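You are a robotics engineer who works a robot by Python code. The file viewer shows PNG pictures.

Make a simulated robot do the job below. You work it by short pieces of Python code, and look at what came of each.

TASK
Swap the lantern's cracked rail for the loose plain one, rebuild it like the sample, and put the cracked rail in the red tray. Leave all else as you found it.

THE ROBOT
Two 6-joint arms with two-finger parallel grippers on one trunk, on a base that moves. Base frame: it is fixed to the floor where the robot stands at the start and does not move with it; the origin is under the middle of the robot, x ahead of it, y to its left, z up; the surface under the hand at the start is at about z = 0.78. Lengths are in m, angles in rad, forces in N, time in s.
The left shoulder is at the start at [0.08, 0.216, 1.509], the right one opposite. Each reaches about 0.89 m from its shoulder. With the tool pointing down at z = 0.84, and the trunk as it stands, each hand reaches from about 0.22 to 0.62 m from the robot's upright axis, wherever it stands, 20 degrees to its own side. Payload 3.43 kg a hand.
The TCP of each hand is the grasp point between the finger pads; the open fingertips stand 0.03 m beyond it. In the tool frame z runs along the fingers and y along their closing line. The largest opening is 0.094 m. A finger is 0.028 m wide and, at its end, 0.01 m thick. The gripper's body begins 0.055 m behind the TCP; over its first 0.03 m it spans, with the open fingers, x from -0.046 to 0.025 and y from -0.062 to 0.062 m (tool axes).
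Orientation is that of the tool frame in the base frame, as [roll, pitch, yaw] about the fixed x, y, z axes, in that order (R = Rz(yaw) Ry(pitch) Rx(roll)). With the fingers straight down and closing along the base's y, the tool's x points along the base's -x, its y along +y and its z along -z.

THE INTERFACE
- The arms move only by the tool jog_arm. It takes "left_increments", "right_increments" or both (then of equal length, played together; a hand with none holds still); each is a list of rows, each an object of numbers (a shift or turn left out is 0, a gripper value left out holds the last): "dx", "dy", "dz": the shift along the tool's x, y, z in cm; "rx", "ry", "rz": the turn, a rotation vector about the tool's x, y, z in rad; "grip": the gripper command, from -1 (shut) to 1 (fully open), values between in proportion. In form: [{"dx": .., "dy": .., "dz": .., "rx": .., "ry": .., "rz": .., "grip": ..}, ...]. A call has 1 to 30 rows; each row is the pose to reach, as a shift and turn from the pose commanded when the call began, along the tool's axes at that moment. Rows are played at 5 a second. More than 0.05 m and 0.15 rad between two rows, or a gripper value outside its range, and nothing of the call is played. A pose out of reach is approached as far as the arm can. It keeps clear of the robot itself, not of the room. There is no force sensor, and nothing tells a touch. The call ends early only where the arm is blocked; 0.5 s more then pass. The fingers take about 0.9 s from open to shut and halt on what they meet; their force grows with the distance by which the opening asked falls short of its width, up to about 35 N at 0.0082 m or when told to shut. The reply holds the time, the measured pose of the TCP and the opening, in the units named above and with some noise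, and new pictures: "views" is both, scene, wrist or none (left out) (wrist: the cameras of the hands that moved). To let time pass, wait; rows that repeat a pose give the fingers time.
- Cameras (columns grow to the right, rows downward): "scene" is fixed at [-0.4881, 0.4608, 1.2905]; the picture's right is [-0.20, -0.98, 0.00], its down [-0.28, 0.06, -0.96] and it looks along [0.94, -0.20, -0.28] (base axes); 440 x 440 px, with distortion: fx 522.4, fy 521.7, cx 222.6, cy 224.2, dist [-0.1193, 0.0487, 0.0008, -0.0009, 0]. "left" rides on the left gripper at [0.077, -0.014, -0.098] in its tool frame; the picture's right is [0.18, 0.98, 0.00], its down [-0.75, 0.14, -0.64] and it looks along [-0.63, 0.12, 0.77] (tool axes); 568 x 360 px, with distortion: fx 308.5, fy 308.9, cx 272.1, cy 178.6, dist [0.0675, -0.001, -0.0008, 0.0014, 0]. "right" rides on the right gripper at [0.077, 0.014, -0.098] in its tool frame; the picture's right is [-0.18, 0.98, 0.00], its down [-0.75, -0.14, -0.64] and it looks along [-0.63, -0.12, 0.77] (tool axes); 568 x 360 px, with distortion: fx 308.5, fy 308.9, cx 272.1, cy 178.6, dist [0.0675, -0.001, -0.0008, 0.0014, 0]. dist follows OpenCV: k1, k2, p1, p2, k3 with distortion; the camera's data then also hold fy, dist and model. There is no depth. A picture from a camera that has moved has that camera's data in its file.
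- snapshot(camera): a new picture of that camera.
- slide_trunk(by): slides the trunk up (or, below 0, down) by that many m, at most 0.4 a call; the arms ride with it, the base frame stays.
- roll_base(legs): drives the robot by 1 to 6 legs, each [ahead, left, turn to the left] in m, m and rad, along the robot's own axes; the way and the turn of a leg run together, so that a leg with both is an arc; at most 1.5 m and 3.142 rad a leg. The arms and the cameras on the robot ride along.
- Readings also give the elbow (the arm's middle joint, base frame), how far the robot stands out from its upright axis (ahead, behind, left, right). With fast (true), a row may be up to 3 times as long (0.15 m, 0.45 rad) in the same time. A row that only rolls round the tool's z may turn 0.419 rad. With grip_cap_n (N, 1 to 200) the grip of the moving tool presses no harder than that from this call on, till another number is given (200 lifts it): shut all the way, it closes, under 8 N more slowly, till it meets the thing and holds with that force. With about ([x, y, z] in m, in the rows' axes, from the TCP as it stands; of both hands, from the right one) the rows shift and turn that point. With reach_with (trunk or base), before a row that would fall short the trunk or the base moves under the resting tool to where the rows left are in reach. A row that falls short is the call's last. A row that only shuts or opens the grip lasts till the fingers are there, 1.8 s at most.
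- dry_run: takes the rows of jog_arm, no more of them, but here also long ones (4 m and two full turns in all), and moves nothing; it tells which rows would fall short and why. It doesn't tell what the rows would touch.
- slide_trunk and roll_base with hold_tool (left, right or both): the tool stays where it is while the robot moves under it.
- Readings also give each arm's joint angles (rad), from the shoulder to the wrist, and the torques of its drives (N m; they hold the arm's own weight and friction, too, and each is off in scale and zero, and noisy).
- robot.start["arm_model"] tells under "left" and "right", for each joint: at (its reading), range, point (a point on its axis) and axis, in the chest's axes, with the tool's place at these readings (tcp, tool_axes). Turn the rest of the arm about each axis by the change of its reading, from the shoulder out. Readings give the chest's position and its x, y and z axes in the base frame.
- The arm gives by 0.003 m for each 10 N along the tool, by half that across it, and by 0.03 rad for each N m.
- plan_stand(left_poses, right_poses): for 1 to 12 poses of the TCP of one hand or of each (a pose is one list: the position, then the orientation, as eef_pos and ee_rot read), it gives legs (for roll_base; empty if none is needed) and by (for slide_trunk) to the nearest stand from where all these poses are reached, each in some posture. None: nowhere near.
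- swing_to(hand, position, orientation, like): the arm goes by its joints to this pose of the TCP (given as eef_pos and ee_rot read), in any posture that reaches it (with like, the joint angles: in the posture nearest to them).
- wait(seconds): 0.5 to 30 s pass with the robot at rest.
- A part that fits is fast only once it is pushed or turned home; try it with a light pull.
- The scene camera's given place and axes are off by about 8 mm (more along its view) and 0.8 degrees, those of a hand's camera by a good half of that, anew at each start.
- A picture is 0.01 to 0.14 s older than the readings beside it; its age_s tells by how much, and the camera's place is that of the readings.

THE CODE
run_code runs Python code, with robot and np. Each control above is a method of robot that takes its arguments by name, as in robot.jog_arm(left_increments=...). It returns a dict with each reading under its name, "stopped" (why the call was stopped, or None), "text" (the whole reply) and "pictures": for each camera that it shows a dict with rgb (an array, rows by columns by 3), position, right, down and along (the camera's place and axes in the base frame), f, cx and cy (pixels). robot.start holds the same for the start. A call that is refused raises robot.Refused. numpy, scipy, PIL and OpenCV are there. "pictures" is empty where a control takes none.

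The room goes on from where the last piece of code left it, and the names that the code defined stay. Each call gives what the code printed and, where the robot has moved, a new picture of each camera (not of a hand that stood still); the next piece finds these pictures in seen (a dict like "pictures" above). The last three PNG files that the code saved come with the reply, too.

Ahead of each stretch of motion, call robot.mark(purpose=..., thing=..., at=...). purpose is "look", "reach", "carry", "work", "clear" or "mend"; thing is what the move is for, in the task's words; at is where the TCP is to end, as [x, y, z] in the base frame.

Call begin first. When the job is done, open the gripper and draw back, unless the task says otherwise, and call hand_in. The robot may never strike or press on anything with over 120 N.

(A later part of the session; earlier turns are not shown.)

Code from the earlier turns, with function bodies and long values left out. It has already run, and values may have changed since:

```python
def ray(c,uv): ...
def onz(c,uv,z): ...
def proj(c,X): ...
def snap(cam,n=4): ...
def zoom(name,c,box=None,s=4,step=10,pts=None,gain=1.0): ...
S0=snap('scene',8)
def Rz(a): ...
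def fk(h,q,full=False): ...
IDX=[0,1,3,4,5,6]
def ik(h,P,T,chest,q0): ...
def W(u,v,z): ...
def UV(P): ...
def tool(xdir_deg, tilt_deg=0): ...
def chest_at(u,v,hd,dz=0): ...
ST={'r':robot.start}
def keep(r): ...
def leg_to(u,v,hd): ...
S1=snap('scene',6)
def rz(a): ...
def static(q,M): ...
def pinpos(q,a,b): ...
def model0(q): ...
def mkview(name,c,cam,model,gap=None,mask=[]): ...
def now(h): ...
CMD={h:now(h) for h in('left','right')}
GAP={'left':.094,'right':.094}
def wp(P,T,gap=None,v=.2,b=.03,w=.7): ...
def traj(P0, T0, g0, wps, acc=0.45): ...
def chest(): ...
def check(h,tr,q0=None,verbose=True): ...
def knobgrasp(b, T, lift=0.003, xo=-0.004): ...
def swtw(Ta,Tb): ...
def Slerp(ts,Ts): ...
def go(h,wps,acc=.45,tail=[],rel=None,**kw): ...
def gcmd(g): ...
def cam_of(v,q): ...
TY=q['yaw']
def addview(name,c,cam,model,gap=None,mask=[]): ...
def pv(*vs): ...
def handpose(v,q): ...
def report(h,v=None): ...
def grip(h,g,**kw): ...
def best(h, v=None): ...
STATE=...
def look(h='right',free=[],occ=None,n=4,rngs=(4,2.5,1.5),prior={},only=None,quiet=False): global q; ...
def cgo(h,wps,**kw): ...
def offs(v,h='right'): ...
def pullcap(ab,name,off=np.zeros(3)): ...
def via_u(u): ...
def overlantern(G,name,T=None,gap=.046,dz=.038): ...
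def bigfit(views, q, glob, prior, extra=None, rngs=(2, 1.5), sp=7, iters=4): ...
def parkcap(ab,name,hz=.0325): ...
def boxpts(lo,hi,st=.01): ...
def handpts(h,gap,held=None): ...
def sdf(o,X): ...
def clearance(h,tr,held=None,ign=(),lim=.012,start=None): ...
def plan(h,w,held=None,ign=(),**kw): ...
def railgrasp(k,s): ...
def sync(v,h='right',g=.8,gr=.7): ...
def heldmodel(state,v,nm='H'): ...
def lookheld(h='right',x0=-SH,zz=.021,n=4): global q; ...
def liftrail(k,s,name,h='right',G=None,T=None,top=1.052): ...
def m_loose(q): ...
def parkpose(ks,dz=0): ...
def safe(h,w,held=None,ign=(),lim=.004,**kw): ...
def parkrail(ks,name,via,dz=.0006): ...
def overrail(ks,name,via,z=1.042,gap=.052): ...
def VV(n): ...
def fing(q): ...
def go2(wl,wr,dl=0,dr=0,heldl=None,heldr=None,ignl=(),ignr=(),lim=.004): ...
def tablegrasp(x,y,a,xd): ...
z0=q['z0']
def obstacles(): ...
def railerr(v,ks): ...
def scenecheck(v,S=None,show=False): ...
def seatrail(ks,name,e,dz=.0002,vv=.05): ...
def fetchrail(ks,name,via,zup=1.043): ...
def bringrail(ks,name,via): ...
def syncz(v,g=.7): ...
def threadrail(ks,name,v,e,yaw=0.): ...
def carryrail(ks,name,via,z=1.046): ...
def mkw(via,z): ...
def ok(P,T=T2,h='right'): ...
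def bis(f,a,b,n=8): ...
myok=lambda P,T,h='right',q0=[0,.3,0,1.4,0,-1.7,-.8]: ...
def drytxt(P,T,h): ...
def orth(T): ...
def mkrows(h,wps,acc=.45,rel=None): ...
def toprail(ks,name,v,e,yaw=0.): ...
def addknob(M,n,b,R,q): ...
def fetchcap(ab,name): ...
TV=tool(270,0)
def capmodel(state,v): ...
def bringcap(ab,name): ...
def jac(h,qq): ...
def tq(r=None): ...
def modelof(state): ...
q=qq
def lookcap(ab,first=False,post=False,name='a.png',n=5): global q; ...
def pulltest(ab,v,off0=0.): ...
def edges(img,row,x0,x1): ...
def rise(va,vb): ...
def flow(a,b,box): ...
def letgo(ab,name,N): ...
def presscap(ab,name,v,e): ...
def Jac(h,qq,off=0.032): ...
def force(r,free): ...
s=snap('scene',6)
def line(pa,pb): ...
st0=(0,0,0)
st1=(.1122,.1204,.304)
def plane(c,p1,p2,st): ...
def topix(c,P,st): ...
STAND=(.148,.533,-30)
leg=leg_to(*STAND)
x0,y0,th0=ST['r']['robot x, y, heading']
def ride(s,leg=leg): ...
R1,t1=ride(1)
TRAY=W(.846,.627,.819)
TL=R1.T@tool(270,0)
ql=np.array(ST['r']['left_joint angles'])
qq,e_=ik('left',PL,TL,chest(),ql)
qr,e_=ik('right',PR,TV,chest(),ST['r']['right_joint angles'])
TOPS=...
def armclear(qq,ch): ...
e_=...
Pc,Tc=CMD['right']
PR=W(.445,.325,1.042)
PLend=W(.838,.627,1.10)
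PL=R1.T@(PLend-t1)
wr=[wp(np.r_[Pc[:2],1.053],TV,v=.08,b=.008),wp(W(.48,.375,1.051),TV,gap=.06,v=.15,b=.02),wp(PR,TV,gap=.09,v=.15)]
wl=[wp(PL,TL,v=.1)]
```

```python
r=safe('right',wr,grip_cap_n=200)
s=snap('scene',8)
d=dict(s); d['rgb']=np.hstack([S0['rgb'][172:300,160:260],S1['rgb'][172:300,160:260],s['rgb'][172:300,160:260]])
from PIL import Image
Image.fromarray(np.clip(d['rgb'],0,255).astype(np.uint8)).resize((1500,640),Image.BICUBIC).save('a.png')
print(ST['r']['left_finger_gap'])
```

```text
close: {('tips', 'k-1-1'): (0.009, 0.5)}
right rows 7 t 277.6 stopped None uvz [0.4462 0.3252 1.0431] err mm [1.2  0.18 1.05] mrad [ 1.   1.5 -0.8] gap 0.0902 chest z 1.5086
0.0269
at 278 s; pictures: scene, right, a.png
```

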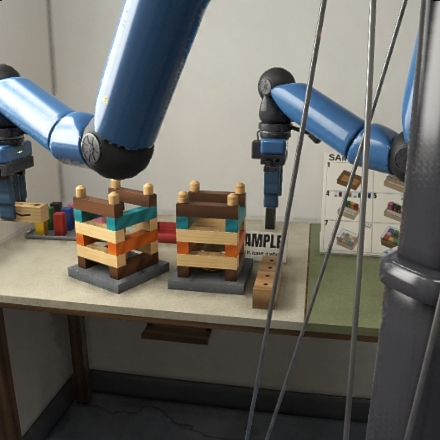

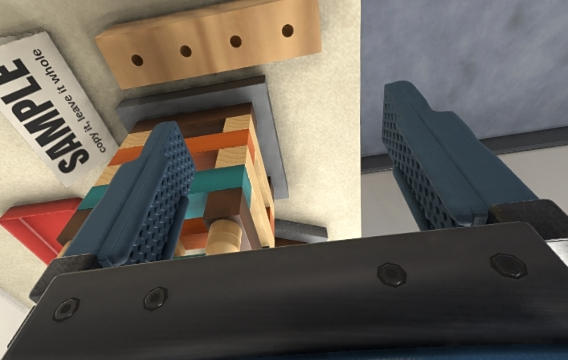

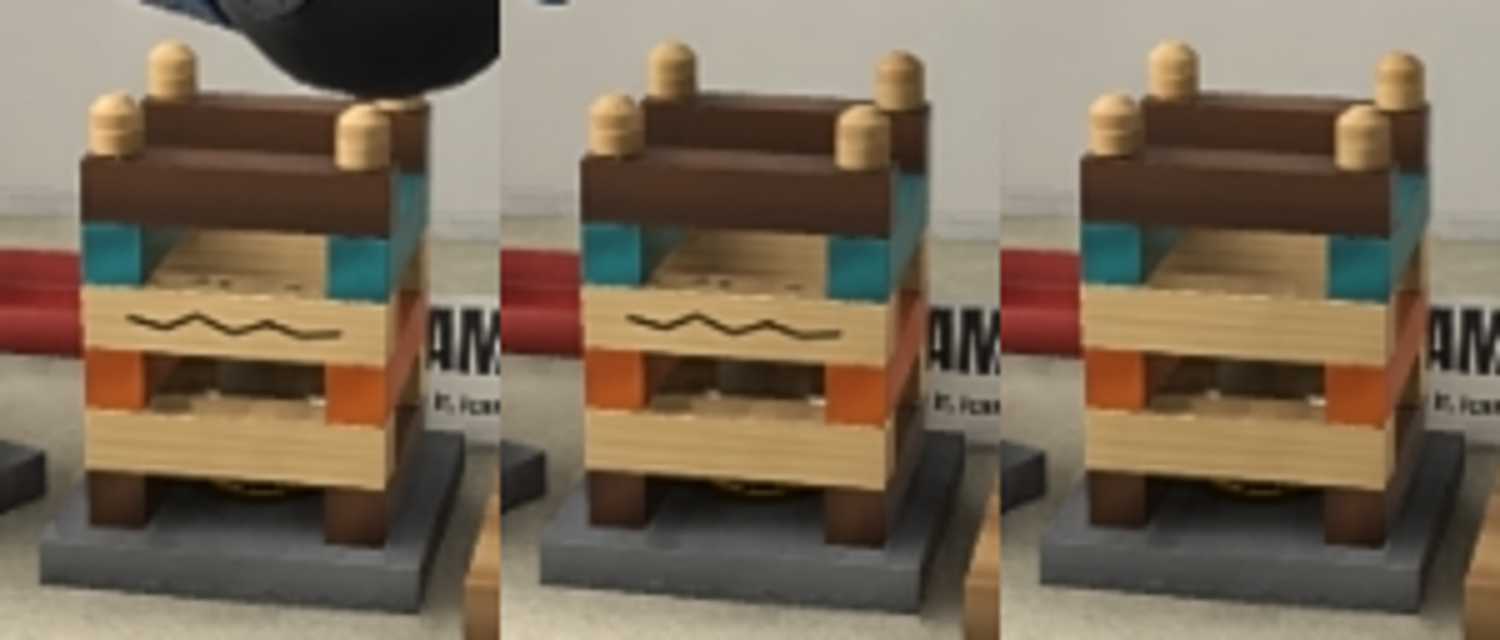

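```python
robot.mark(purpose='carry',thing='cracked rail',at=[float(a) for a in TRAY])
r=safe('left',wl,held=-.0064,grip_cap_n=200)
assert not r['stopped'] and abs(UV(best('left')[0])[2]-1.10)<.01 and r['left_finger_gap']>.025
leg=leg_to(*STAND); print(leg)
r=keep(robot.roll_base(legs=[leg])); print(r['stopped']); print(r['text'])
x,y,th=r['robot x, y, heading']; print('base',UV([x,y,0]),np.degrees(th-TY))
for h in('left','right'): CMD[h]=best(h); print(h,UV(CMD[h][0]),np.round(UV(CMD[h][1][:,0]),3))
c=snap('left',4); zoom('a.png',c,None,2)
```

```text
close: {}
left rows 11 t 280.1 stopped None uvz [0.2042 0.8352 1.0999] err mm [-0.65  0.36 -0.06] mrad [-2.5  2.3  6.8] gap 0.0269 chest z 1.5086
[0.13140161028778166, 0.3933974047081147, -1.2219581702537128]
None
t: 283.7
left_eef_pos: [1.0099, 0.2581, 1.1004]
left_ee_rot: [-3.141, 0.001, -1.955]
left_finger_gap: 0.0269
left_joint angles: [0.421, 0.518, 0.0, 1.459, -0.002, -1.979, 1.674]
left_joint torques: [-0.9, 20.77, 1.18, 5.11, 0.08, 0.19, 0.04]
left_elbow: [0.7391, 0.4035, 1.2117]
right_eef_pos: [0.4926, 0.0348, 1.0431]
right_ee_rot: [-3.141, 0.001, 3.102]
right_finger_gap: 0.0902
right_joint angles: [-0.288, 0.01, 0.0, 2.0, 0.002, -2.012, -0.583]
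right_joint torques: [2.49, 9.31, 0.01, 8.75, -0.08, 0.2, -0.23]
right_elbow: [0.2469, 0.2114, 1.1469]
trunk travel left (down, up): [-0.84, 0.0]
robot x, y, heading: [0.3356, 0.43, -0.913]
stands out: [0.629, 0.378, 0.477, 0.375]
chest position: [0.3321, 0.431, 1.5089]
chest axes: [[0.6139, -0.7894, 0.0004], [0.7894, 0.6139, 0.0007], [-0.0008, -0.0001, 1.0]]
cut short: leg 1
base [0.1446 0.5259 0.    ] -29.715917770354952
left [0.8335 0.626  1.1007] [ 0.01  -1.    -0.001]
right [0.4406 0.221  1.0427] [-0.938 -0.347 -0.001]
at 284 s; pictures: scene, right, left, a.png
```

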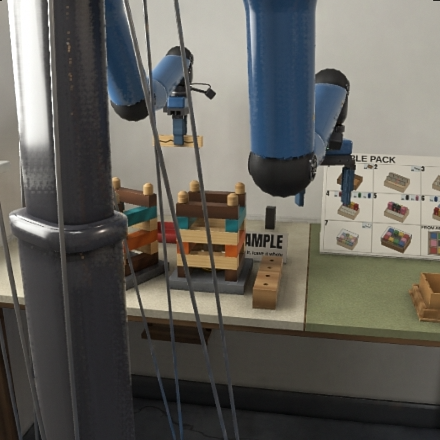

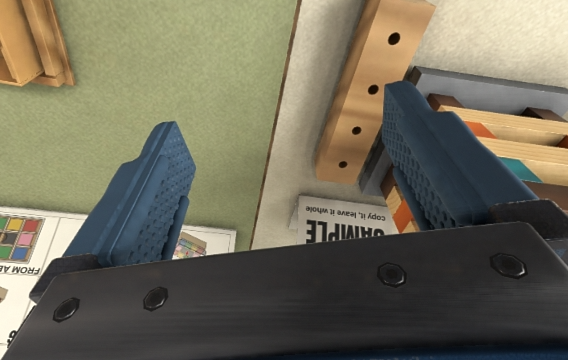

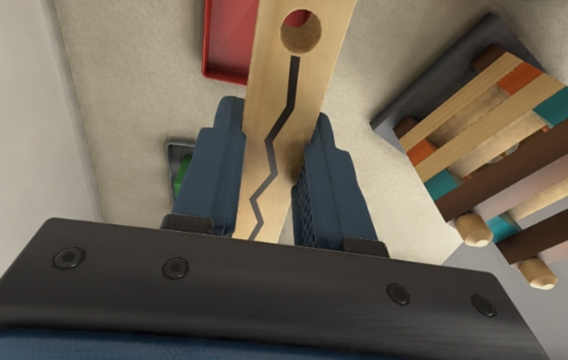

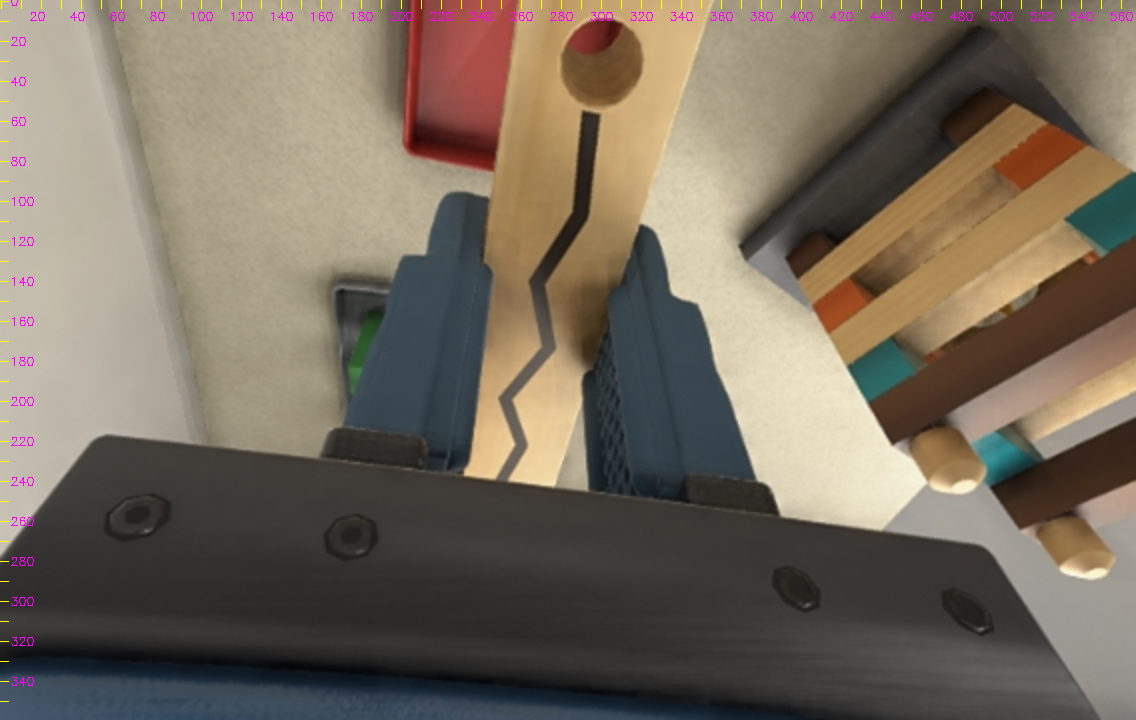

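```python
print({k:val for k,val in r.items() if k in('stopped','cut short','t')})
s2=snap('scene',8)
import cv2
A=cv2.cvtColor(np.clip(s['rgb'],0,255).astype(np.float32),cv2.COLOR_RGB2GRAY); B=cv2.cvtColor(np.clip(s2['rgb'],0,255).astype(np.float32),cv2.COLOR_RGB2GRAY)
for nm,(x1,y1,x2,y2) in dict(lantern=(212,200,250,295),pegblock=(270,262,284,312),table_seam=(292,290,330,338),sample=(128,182,158,262)).items():
    a=A[y1:y2,x1:x2]; b=B[y1:y2,x1:x2]; print(nm,np.round(cv2.phaseCorrelate(a.astype(np.float64),b.astype(np.float64),cv2.createHanningWindow(a.shape[::-1],cv2.CV_64F))[0],2))
zoom('b.png',s2,None,2.5)
print('tray rim corner far-left',UV(onz(c,[(201,78)],.80)[0]),'rim pts',[np.round(UV(p),3) for p in onz(c,[(204,2),(201,60),(245,85)],.80)])
print('floor corner',[np.round(UV(p),3) for p in onz(c,[(209,70),(211,5),(245,75)],.783)])
print('sample base corners',[np.round(UV(p),3) for p in onz(c,[(369,123),(490,13)],z0)])
print('sample caps',[np.round(UV(p),3) for p in onz(c,[(479,240),(543,283)],1.012)])
```

```text
{'stopped': None, 't': 283.7, 'cut short': 'leg 1'}
lantern [0.   0.06]
pegblock [0.2  0.28]
table_seam [-0.66 -0.71]
sample [-0.02 -0.02]
tray rim corner far-left [0.9094 0.7266 0.8   ] rim pts [array([0.909, 0.639, 0.8  ]), array([0.91 , 0.703, 0.8  ]), array([0.851, 0.724, 0.8  ])]
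floor corner [array([0.902, 0.721, 0.783]), array([0.904, 0.644, 0.783]), array([0.853, 0.718, 0.783])]
sample base corners [array([0.657, 0.757, 0.781]), array([0.578, 0.594, 0.781])]
sample caps [array([0.619, 0.738, 1.012]), array([0.519, 0.787, 1.012])]
at 284 s; pictures: b.png
```

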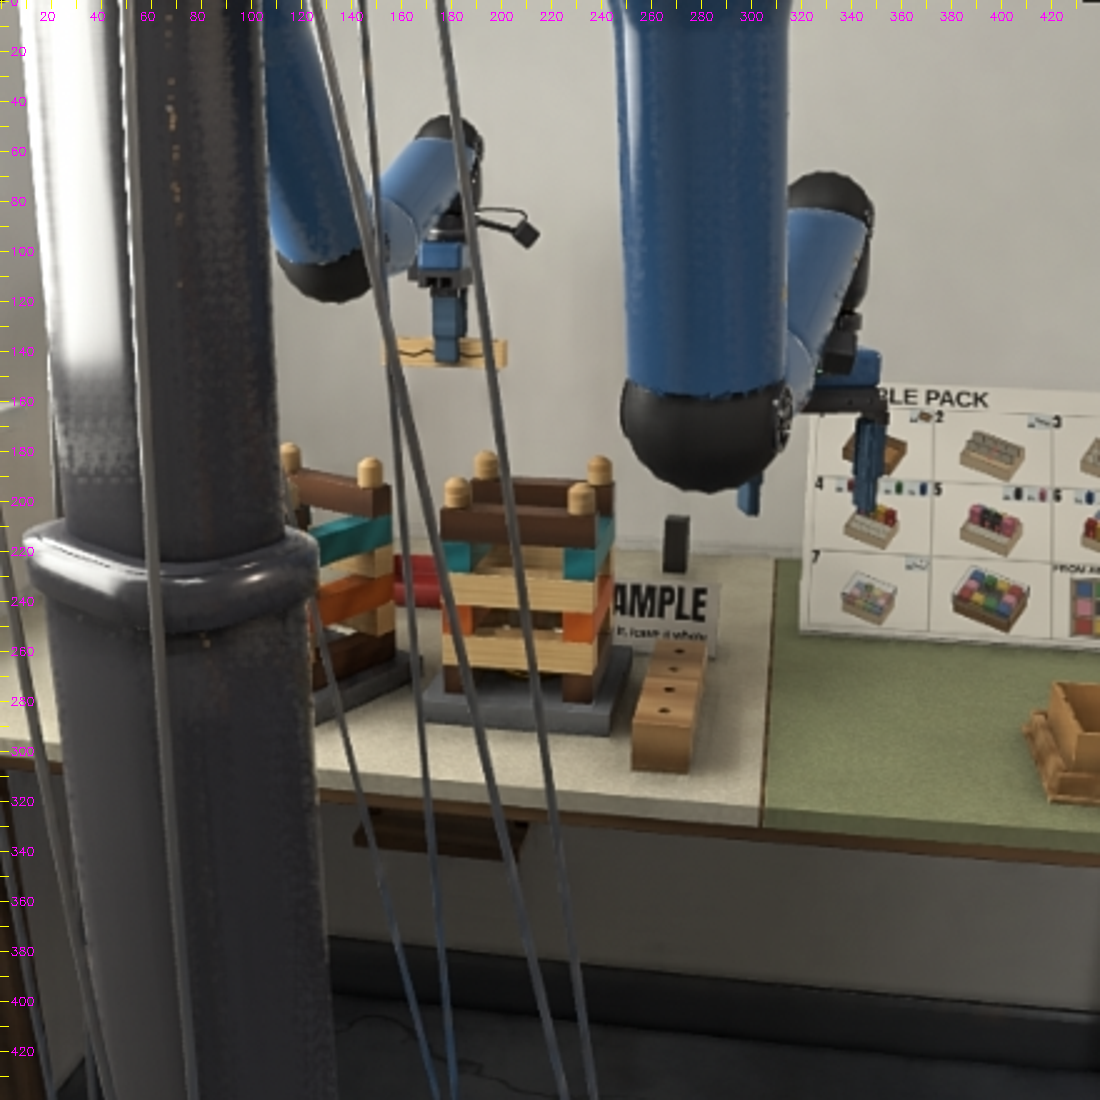

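```python
A0=cv2.cvtColor(np.clip(S0['rgb'],0,255).astype(np.float32),cv2.COLOR_RGB2GRAY)
for nm,(x1,y1,x2,y2) in dict(table_seam=(285,300,330,345),poster=(322,215,385,262)).items():
    a=A0[y1:y2,x1:x2]; b=B[y1:y2,x1:x2]; print(nm,np.round(cv2.phaseCorrelate(a.astype(np.float64),b.astype(np.float64),cv2.createHanningWindow(a.shape[::-1],cv2.CV_64F))[0],2))
TOPS=np.array([[.617,.533,1.0],[.503,.533,1.0],[.619,.738,1.],[.519,.787,1.],[.569,.636,1.],[.469,.685,1.]])
TRAY=W(.842,.621,.8185); cp,cR=chest()
for dz in (-.065,-.072):
    qq=np.array(ST['r']['left_joint angles'])
    for z in np.linspace(1.10+dz,.8185,6):
        ch=(cp+[0,0,dz],cR); qq,e_=ik('left',np.r_[TRAY[:2],z],tool(270,0),ch,qq); print(dz,round(z,3),np.round(qq,2),round(e_,4),armclear(qq,ch))
```

```text
table_seam [0.4  0.33]
poster [0.08 0.  ]
-0.065 1.035 [ 0.42  0.55  0.    1.41 -0.   -1.96  1.67] 0.0 (array([0.536, 0.652, 1.154]), np.float64(0.078), np.float64(0.088))
-0.065 0.992 [ 0.42  0.52  0.    1.32  0.   -1.84  1.67] 0.0 (array([0.528, 0.652, 1.148]), np.float64(0.074), np.float64(0.083))
-0.065 0.948 [ 0.42  0.51  0.    1.21  0.   -1.71  1.67] 0.0 (array([0.524, 0.653, 1.145]), np.float64(0.073), np.float64(0.077))
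-0.065 0.905 [ 0.42  0.51  0.    1.06  0.   -1.57  1.67] 0.0 (array([0.526, 0.652, 1.146]), np.float64(0.074), np.float64(0.071))
-0.065 0.862 [ 0.42  0.55  0.    0.87  0.   -1.41  1.67] 0.0 (array([0.536, 0.651, 1.154]), np.float64(0.078), np.float64(0.069))
-0.065 0.818 [ 0.42  0.64  0.    0.55  0.   -1.19  1.67] 0.0 (array([0.562, 0.649, 1.176]), np.float64(0.097), np.float64(0.081))
-0.072 1.028 [ 0.42  0.55  0.    1.41 -0.   -1.96  1.67] 0.0 (array([0.536, 0.652, 1.147]), np.float64(0.071), np.float64(0.081))
-0.072 0.986 [ 0.42  0.52  0.    1.33  0.   -1.84  1.67] 0.0 (array([0.528, 0.652, 1.141]), np.float64(0.068), np.float64(0.076))
-0.072 0.944 [ 0.42  0.51  0.    1.22  0.   -1.72  1.67] 0.0 (array([0.524, 0.653, 1.138]), np.float64(0.066), np.float64(0.07))
-0.072 0.902 [ 0.42  0.51  0.    1.08  0.   -1.59  1.67] 0.0 (array([0.525, 0.653, 1.139]), np.float64(0.067), np.float64(0.065))
-0.072 0.86 [ 0.42  0.54  0.    0.89  0.   -1.43  1.67] 0.0 (array([0.534, 0.652, 1.145]), np.float64(0.07), np.float64(0.062))
-0.072 0.818 [ 0.42  0.62  0.    0.62  0.   -1.24  1.67] 0.0 (array([0.556, 0.65 , 1.163]), np.float64(0.084), np.float64(0.071))
at 284 s; pictures: none, as the robot has not moved
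```

```python
robot.mark(purpose='carry',thing='cracked rail',at=[float(a) for a in TRAY])
r=keep(robot.slide_trunk(by=-.065)); print(r['stopped'],r['chest position'],r.get('cut short'))
for h in('left','right'): CMD[h]=best(h); print(h,UV(CMD[h][0]))
TT=tool(270,0)
r=cgo('left',[wp(TRAY+[0,0,.03],TT,v=.18)])
print(np.array(r['left_joint torques'])[IDX], UV(r['left_elbow']))
c=snap('left',4); zoom('a.png',c,None,2)
```

```text
None [0.3339, 0.4309, 1.4432] None
left [0.8342 0.6259 1.0347]
right [0.4414 0.2228 0.9792]
left rows 8 t 287.1 stopped None uvz [0.8421 0.6211 0.8468] err mm [ 0.06  0.06 -1.71] mrad [ 2.7 -1.7  4.5] gap 0.0269 chest z 1.4432
[-1.02 21.07  5.2   0.14  0.18  0.01] [0.5414 0.6519 1.1564]
at 287 s; pictures: scene, right, left, a.png
```

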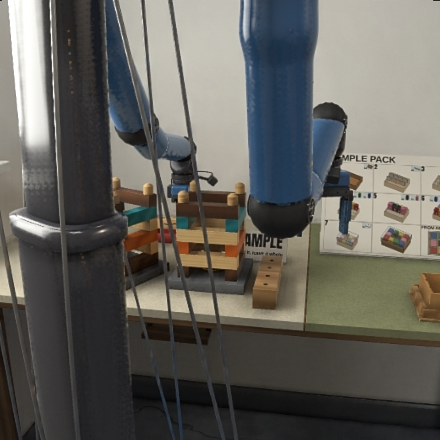

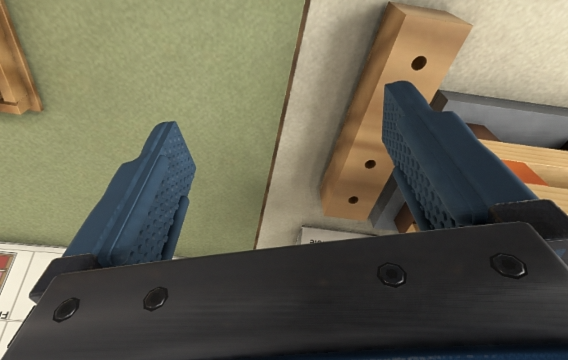

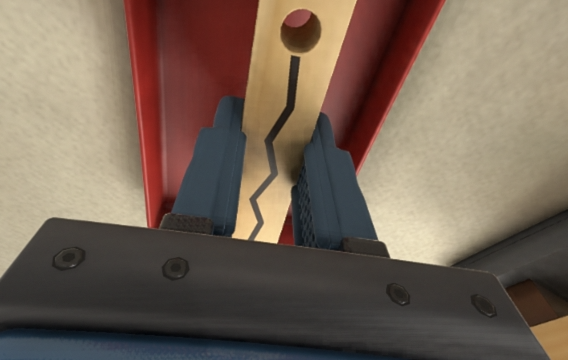

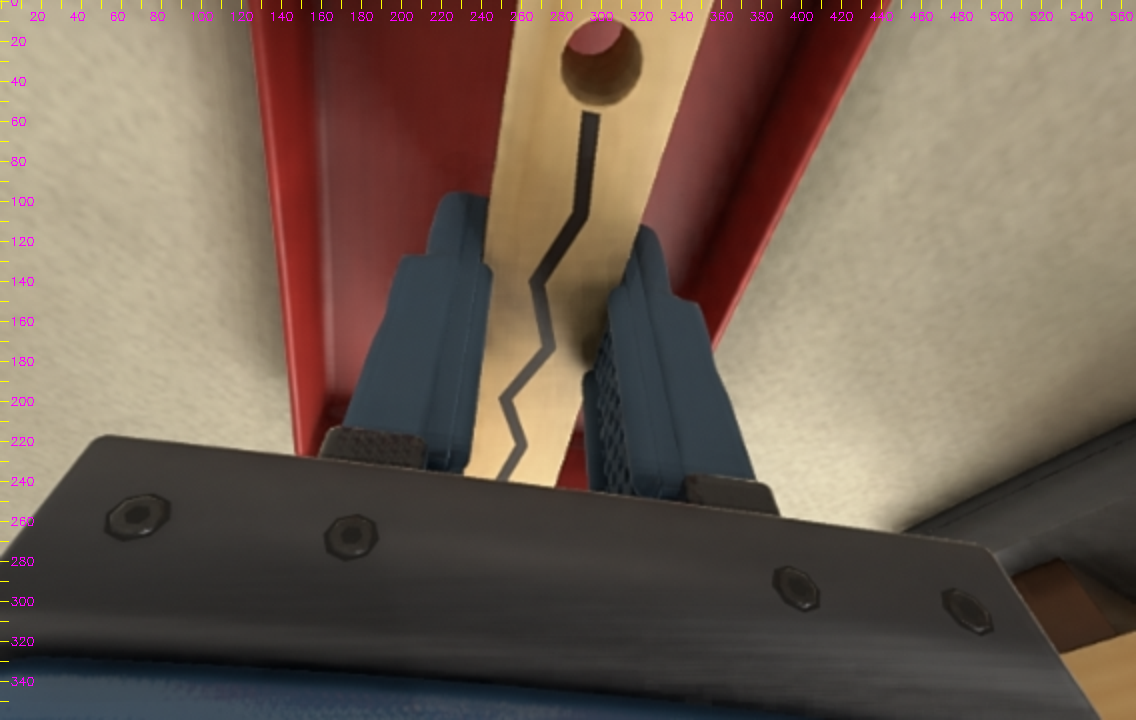

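```python
print('far rim outer',[np.round(UV(p),4) for p in onz(c,[(125,2),(148,226)],.80)])
print('near rim outer',[np.round(UV(p),4) for p in onz(c,[(446,2),(358,172)],.80)])
print('far floor edge',[np.round(UV(p),4) for p in onz(c,[(157,2),(163,195)],.783)])
print('near floor edge',[np.round(UV(p),4) for p in onz(c,[(405,5),(338,146)],.783)])
print('left floor edge',[np.round(UV(p),4) for p in onz(c,[(165,198),(288,215)],.783)])
print(robot.dry_run(left_increments=mkrows('left',[wp(TRAY+W(.004,0,0),TT,v=.04)],rel=CMD['left'])[0])['text'])
```

```text
far rim outer [array([0.9101, 0.5833, 0.8   ]), array([0.9108, 0.7225, 0.8   ])]
near rim outer [array([0.7829, 0.5594, 0.8   ]), array([0.7845, 0.6489, 0.8   ])]
far floor edge [array([0.9024, 0.5849, 0.783 ]), array([0.9049, 0.7075, 0.783 ])]
near floor edge [array([0.7915, 0.5652, 0.783 ]), array([0.7959, 0.6438, 0.783 ])]
left floor edge [array([0.9036, 0.7103, 0.783 ]), array([0.8127, 0.711 , 0.783 ])]
every row is in reach
at 287 s; pictures: scene
```

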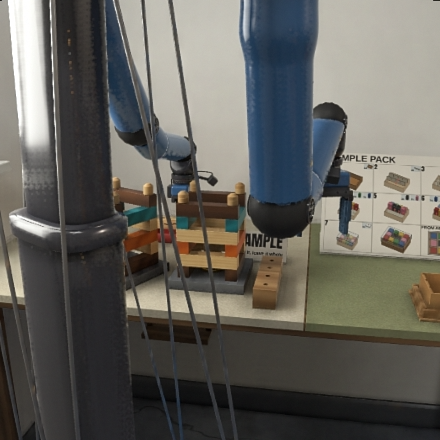

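```python
TRAY=W(.844,.620,.8200)
robot.mark(purpose='carry',thing='cracked rail',at=[float(a) for a in TRAY])
r=cgo('left',[wp(TRAY,TT,v=.035)],tail=[0])
print(np.array(r['left_joint torques'])[IDX], UV(r['left_elbow']),UV(r['left_eef_pos']))
c=snap('left',4); zoom('a.png',c,None,2)
```

```text
left rows 6 t 288.3 stopped None uvz [0.8451 0.6206 0.8199] err mm [ 1.08  0.57 -0.13] mrad [ 2.5 -1.6  4.4] gap 0.0269 chest z 1.4432
[-0.51 20.96  4.42  0.06 -0.02 -0.03] [0.5626 0.6488 1.1756] [0.8438 0.6222 0.8202]
at 288 s; pictures: scene, left, a.png
```

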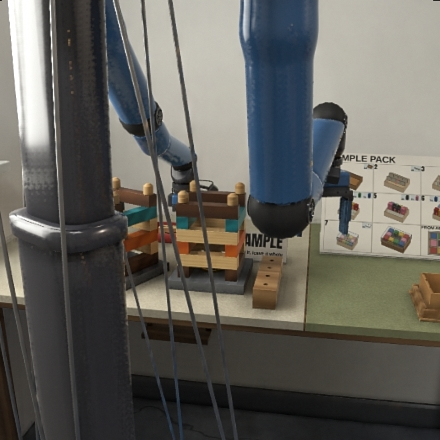

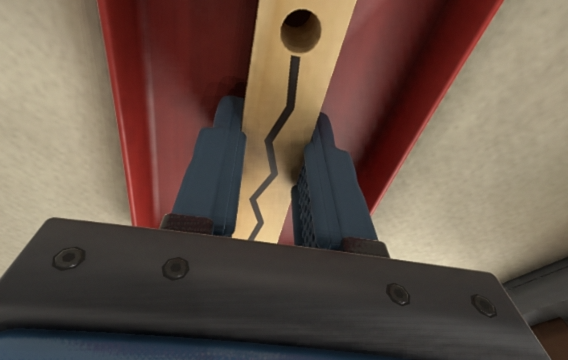

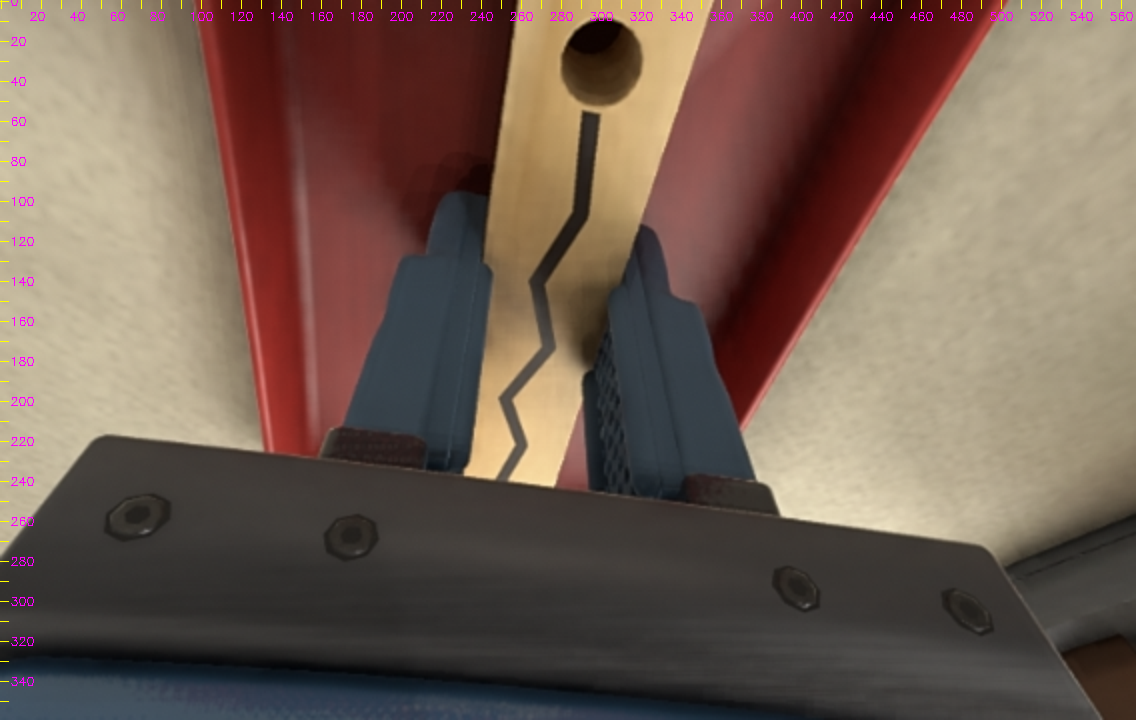

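```python
UP=W(.834,.622,1.032)
robot.mark(purpose='clear',thing='cracked rail',at=[float(a) for a in UP])
r=cgo('left',[wp(TRAY-[0,0,.001],TT,v=.02)],tail=[.046,.046,.046]); assert r['left_finger_gap']>.04
c0=snap('left',3)
r=cgo('left',[wp(TRAY+[0,0,.045],TT,v=.1,b=.01),wp(UP,TT,gap=.09,v=.2)])
c=snap('left',4); zoom('a.png',c0,None,1.5); zoom('b.png',c,None,2)
```

```text
left rows 4 t 289.4 stopped None uvz [0.8449 0.6202 0.8177] err mm [ 0.88  0.18 -1.26] mrad [ 1.  -2.5  3.8] gap 0.0461 chest z 1.4432
left rows 9 t 292.1 stopped None uvz [0.8344 0.6202 1.031 ] err mm [ 0.42 -1.75 -0.96] mrad [-2.5 -4.6  2.3] gap 0.0931 chest z 1.4432
at 292 s; pictures: scene, left, a.png, b.png
```

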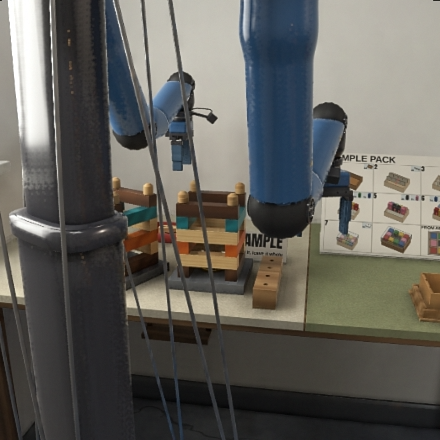

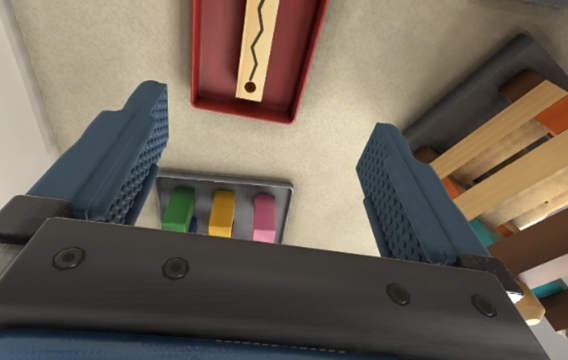

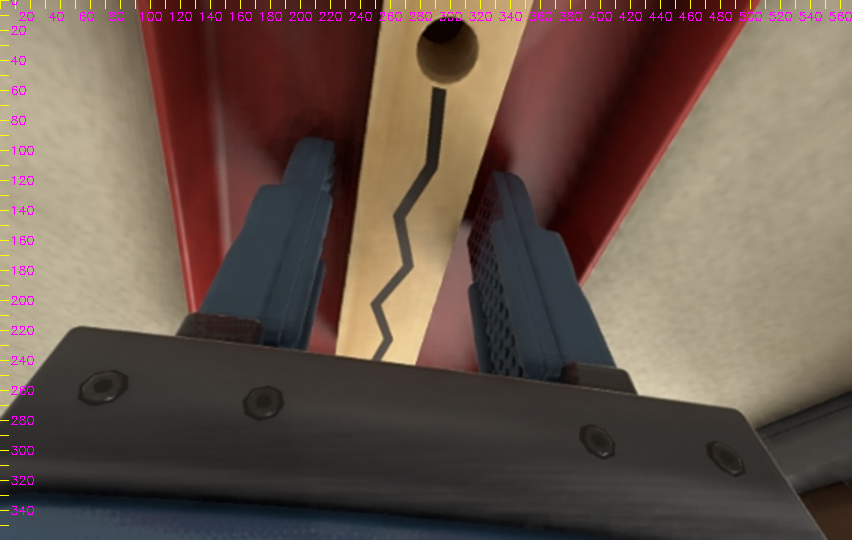

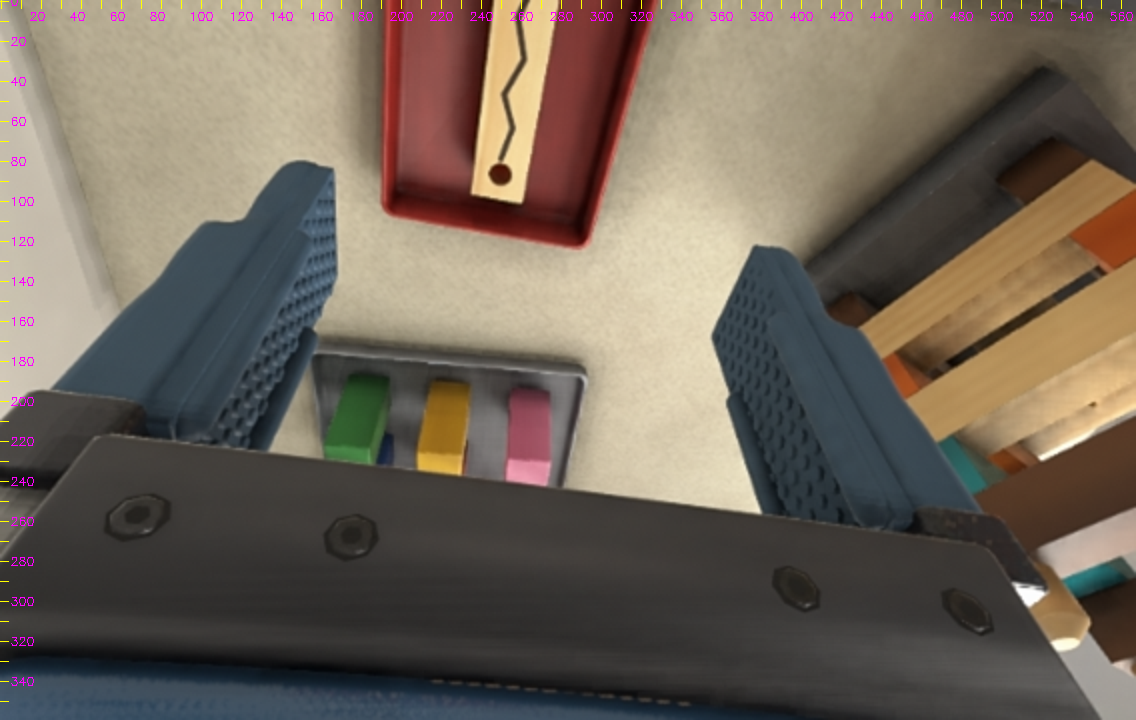

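```python
robot.mark(purpose='clear',thing='cracked rail',at=[float(a) for a in UP+[0,0,.065]])
r=keep(robot.slide_trunk(by=.065)); print(r['stopped'],UV(r['left_eef_pos']),UV(r['right_eef_pos']),r['left_finger_gap'],r['right_finger_gap'])
s3=snap('scene',8); c=snap('left',4)
im=np.vstack([S0['rgb'][150:345,100:440],s3['rgb'][150:345,100:440]])
Image.fromarray(np.clip(im,0,255).astype(np.uint8)).resize((1020,1170),Image.BICUBIC).save('a.png')
B=cv2.cvtColor(np.clip(s3['rgb'],0,255).astype(np.float32),cv2.COLOR_RGB2GRAY)
for nm,(x1,y1,x2,y2) in dict(lantern=(218,255,254,297),pegblock=(250,262,284,312),sample=(130,195,158,250),poster=(322,215,385,262)).items():
    a=A0[y1:y2,x1:x2]; b=B[y1:y2,x1:x2]; print(nm,np.round(cv2.phaseCorrelate(a.astype(np.float64),b.astype(np.float64),cv2.createHanningWindow(a.shape[::-1],cv2.CV_64F))[0],2))
```

```text
None [0.8326 0.6201 1.095 ] [0.4406 0.2212 1.0424] 0.0899 0.0902
lantern [0.4  0.54]
pegblock [-0.05 -0.01]
sample [ 0.1 -0. ]
poster [0.07 0.01]
at 293 s; pictures: scene, right, left, a.png
```

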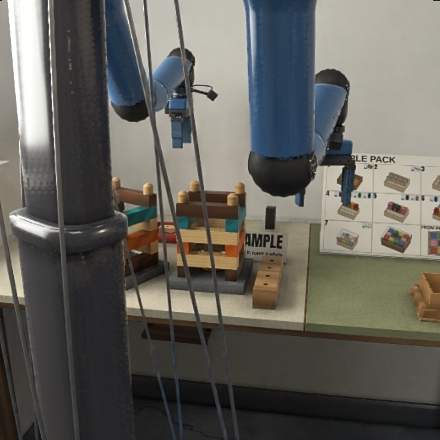

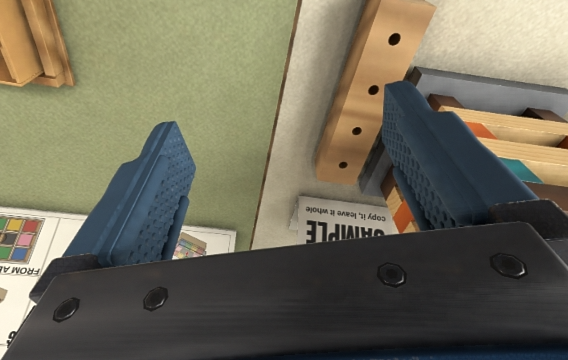

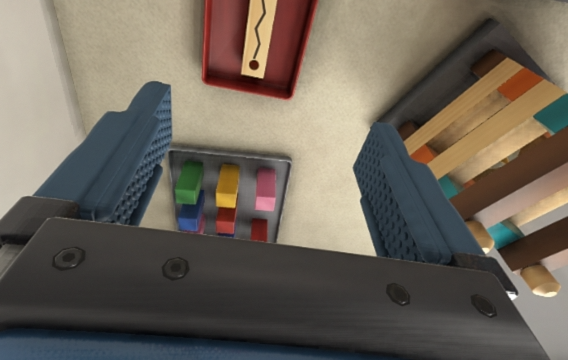

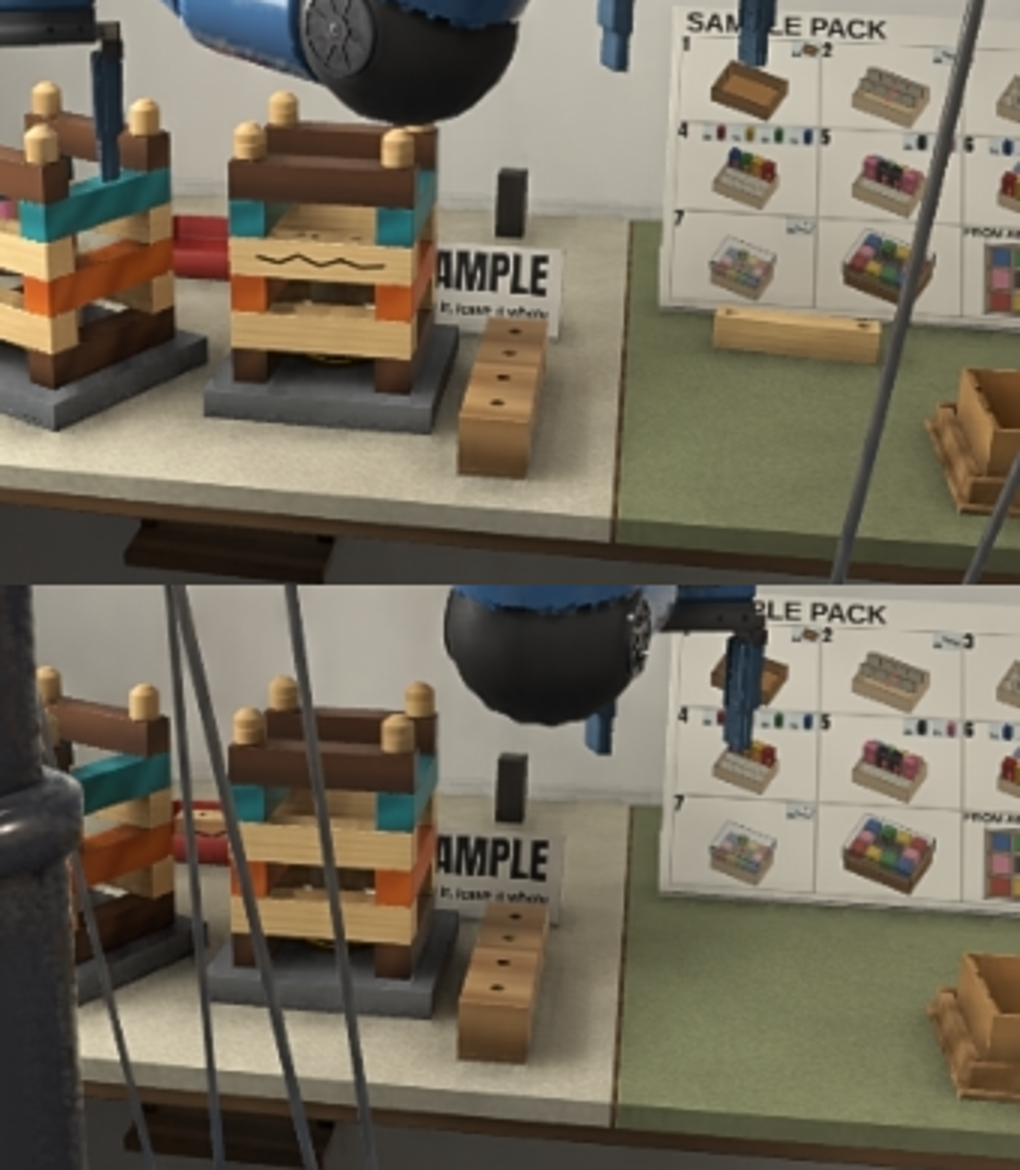

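Request:
hand_in()

```text
Handed in.
```

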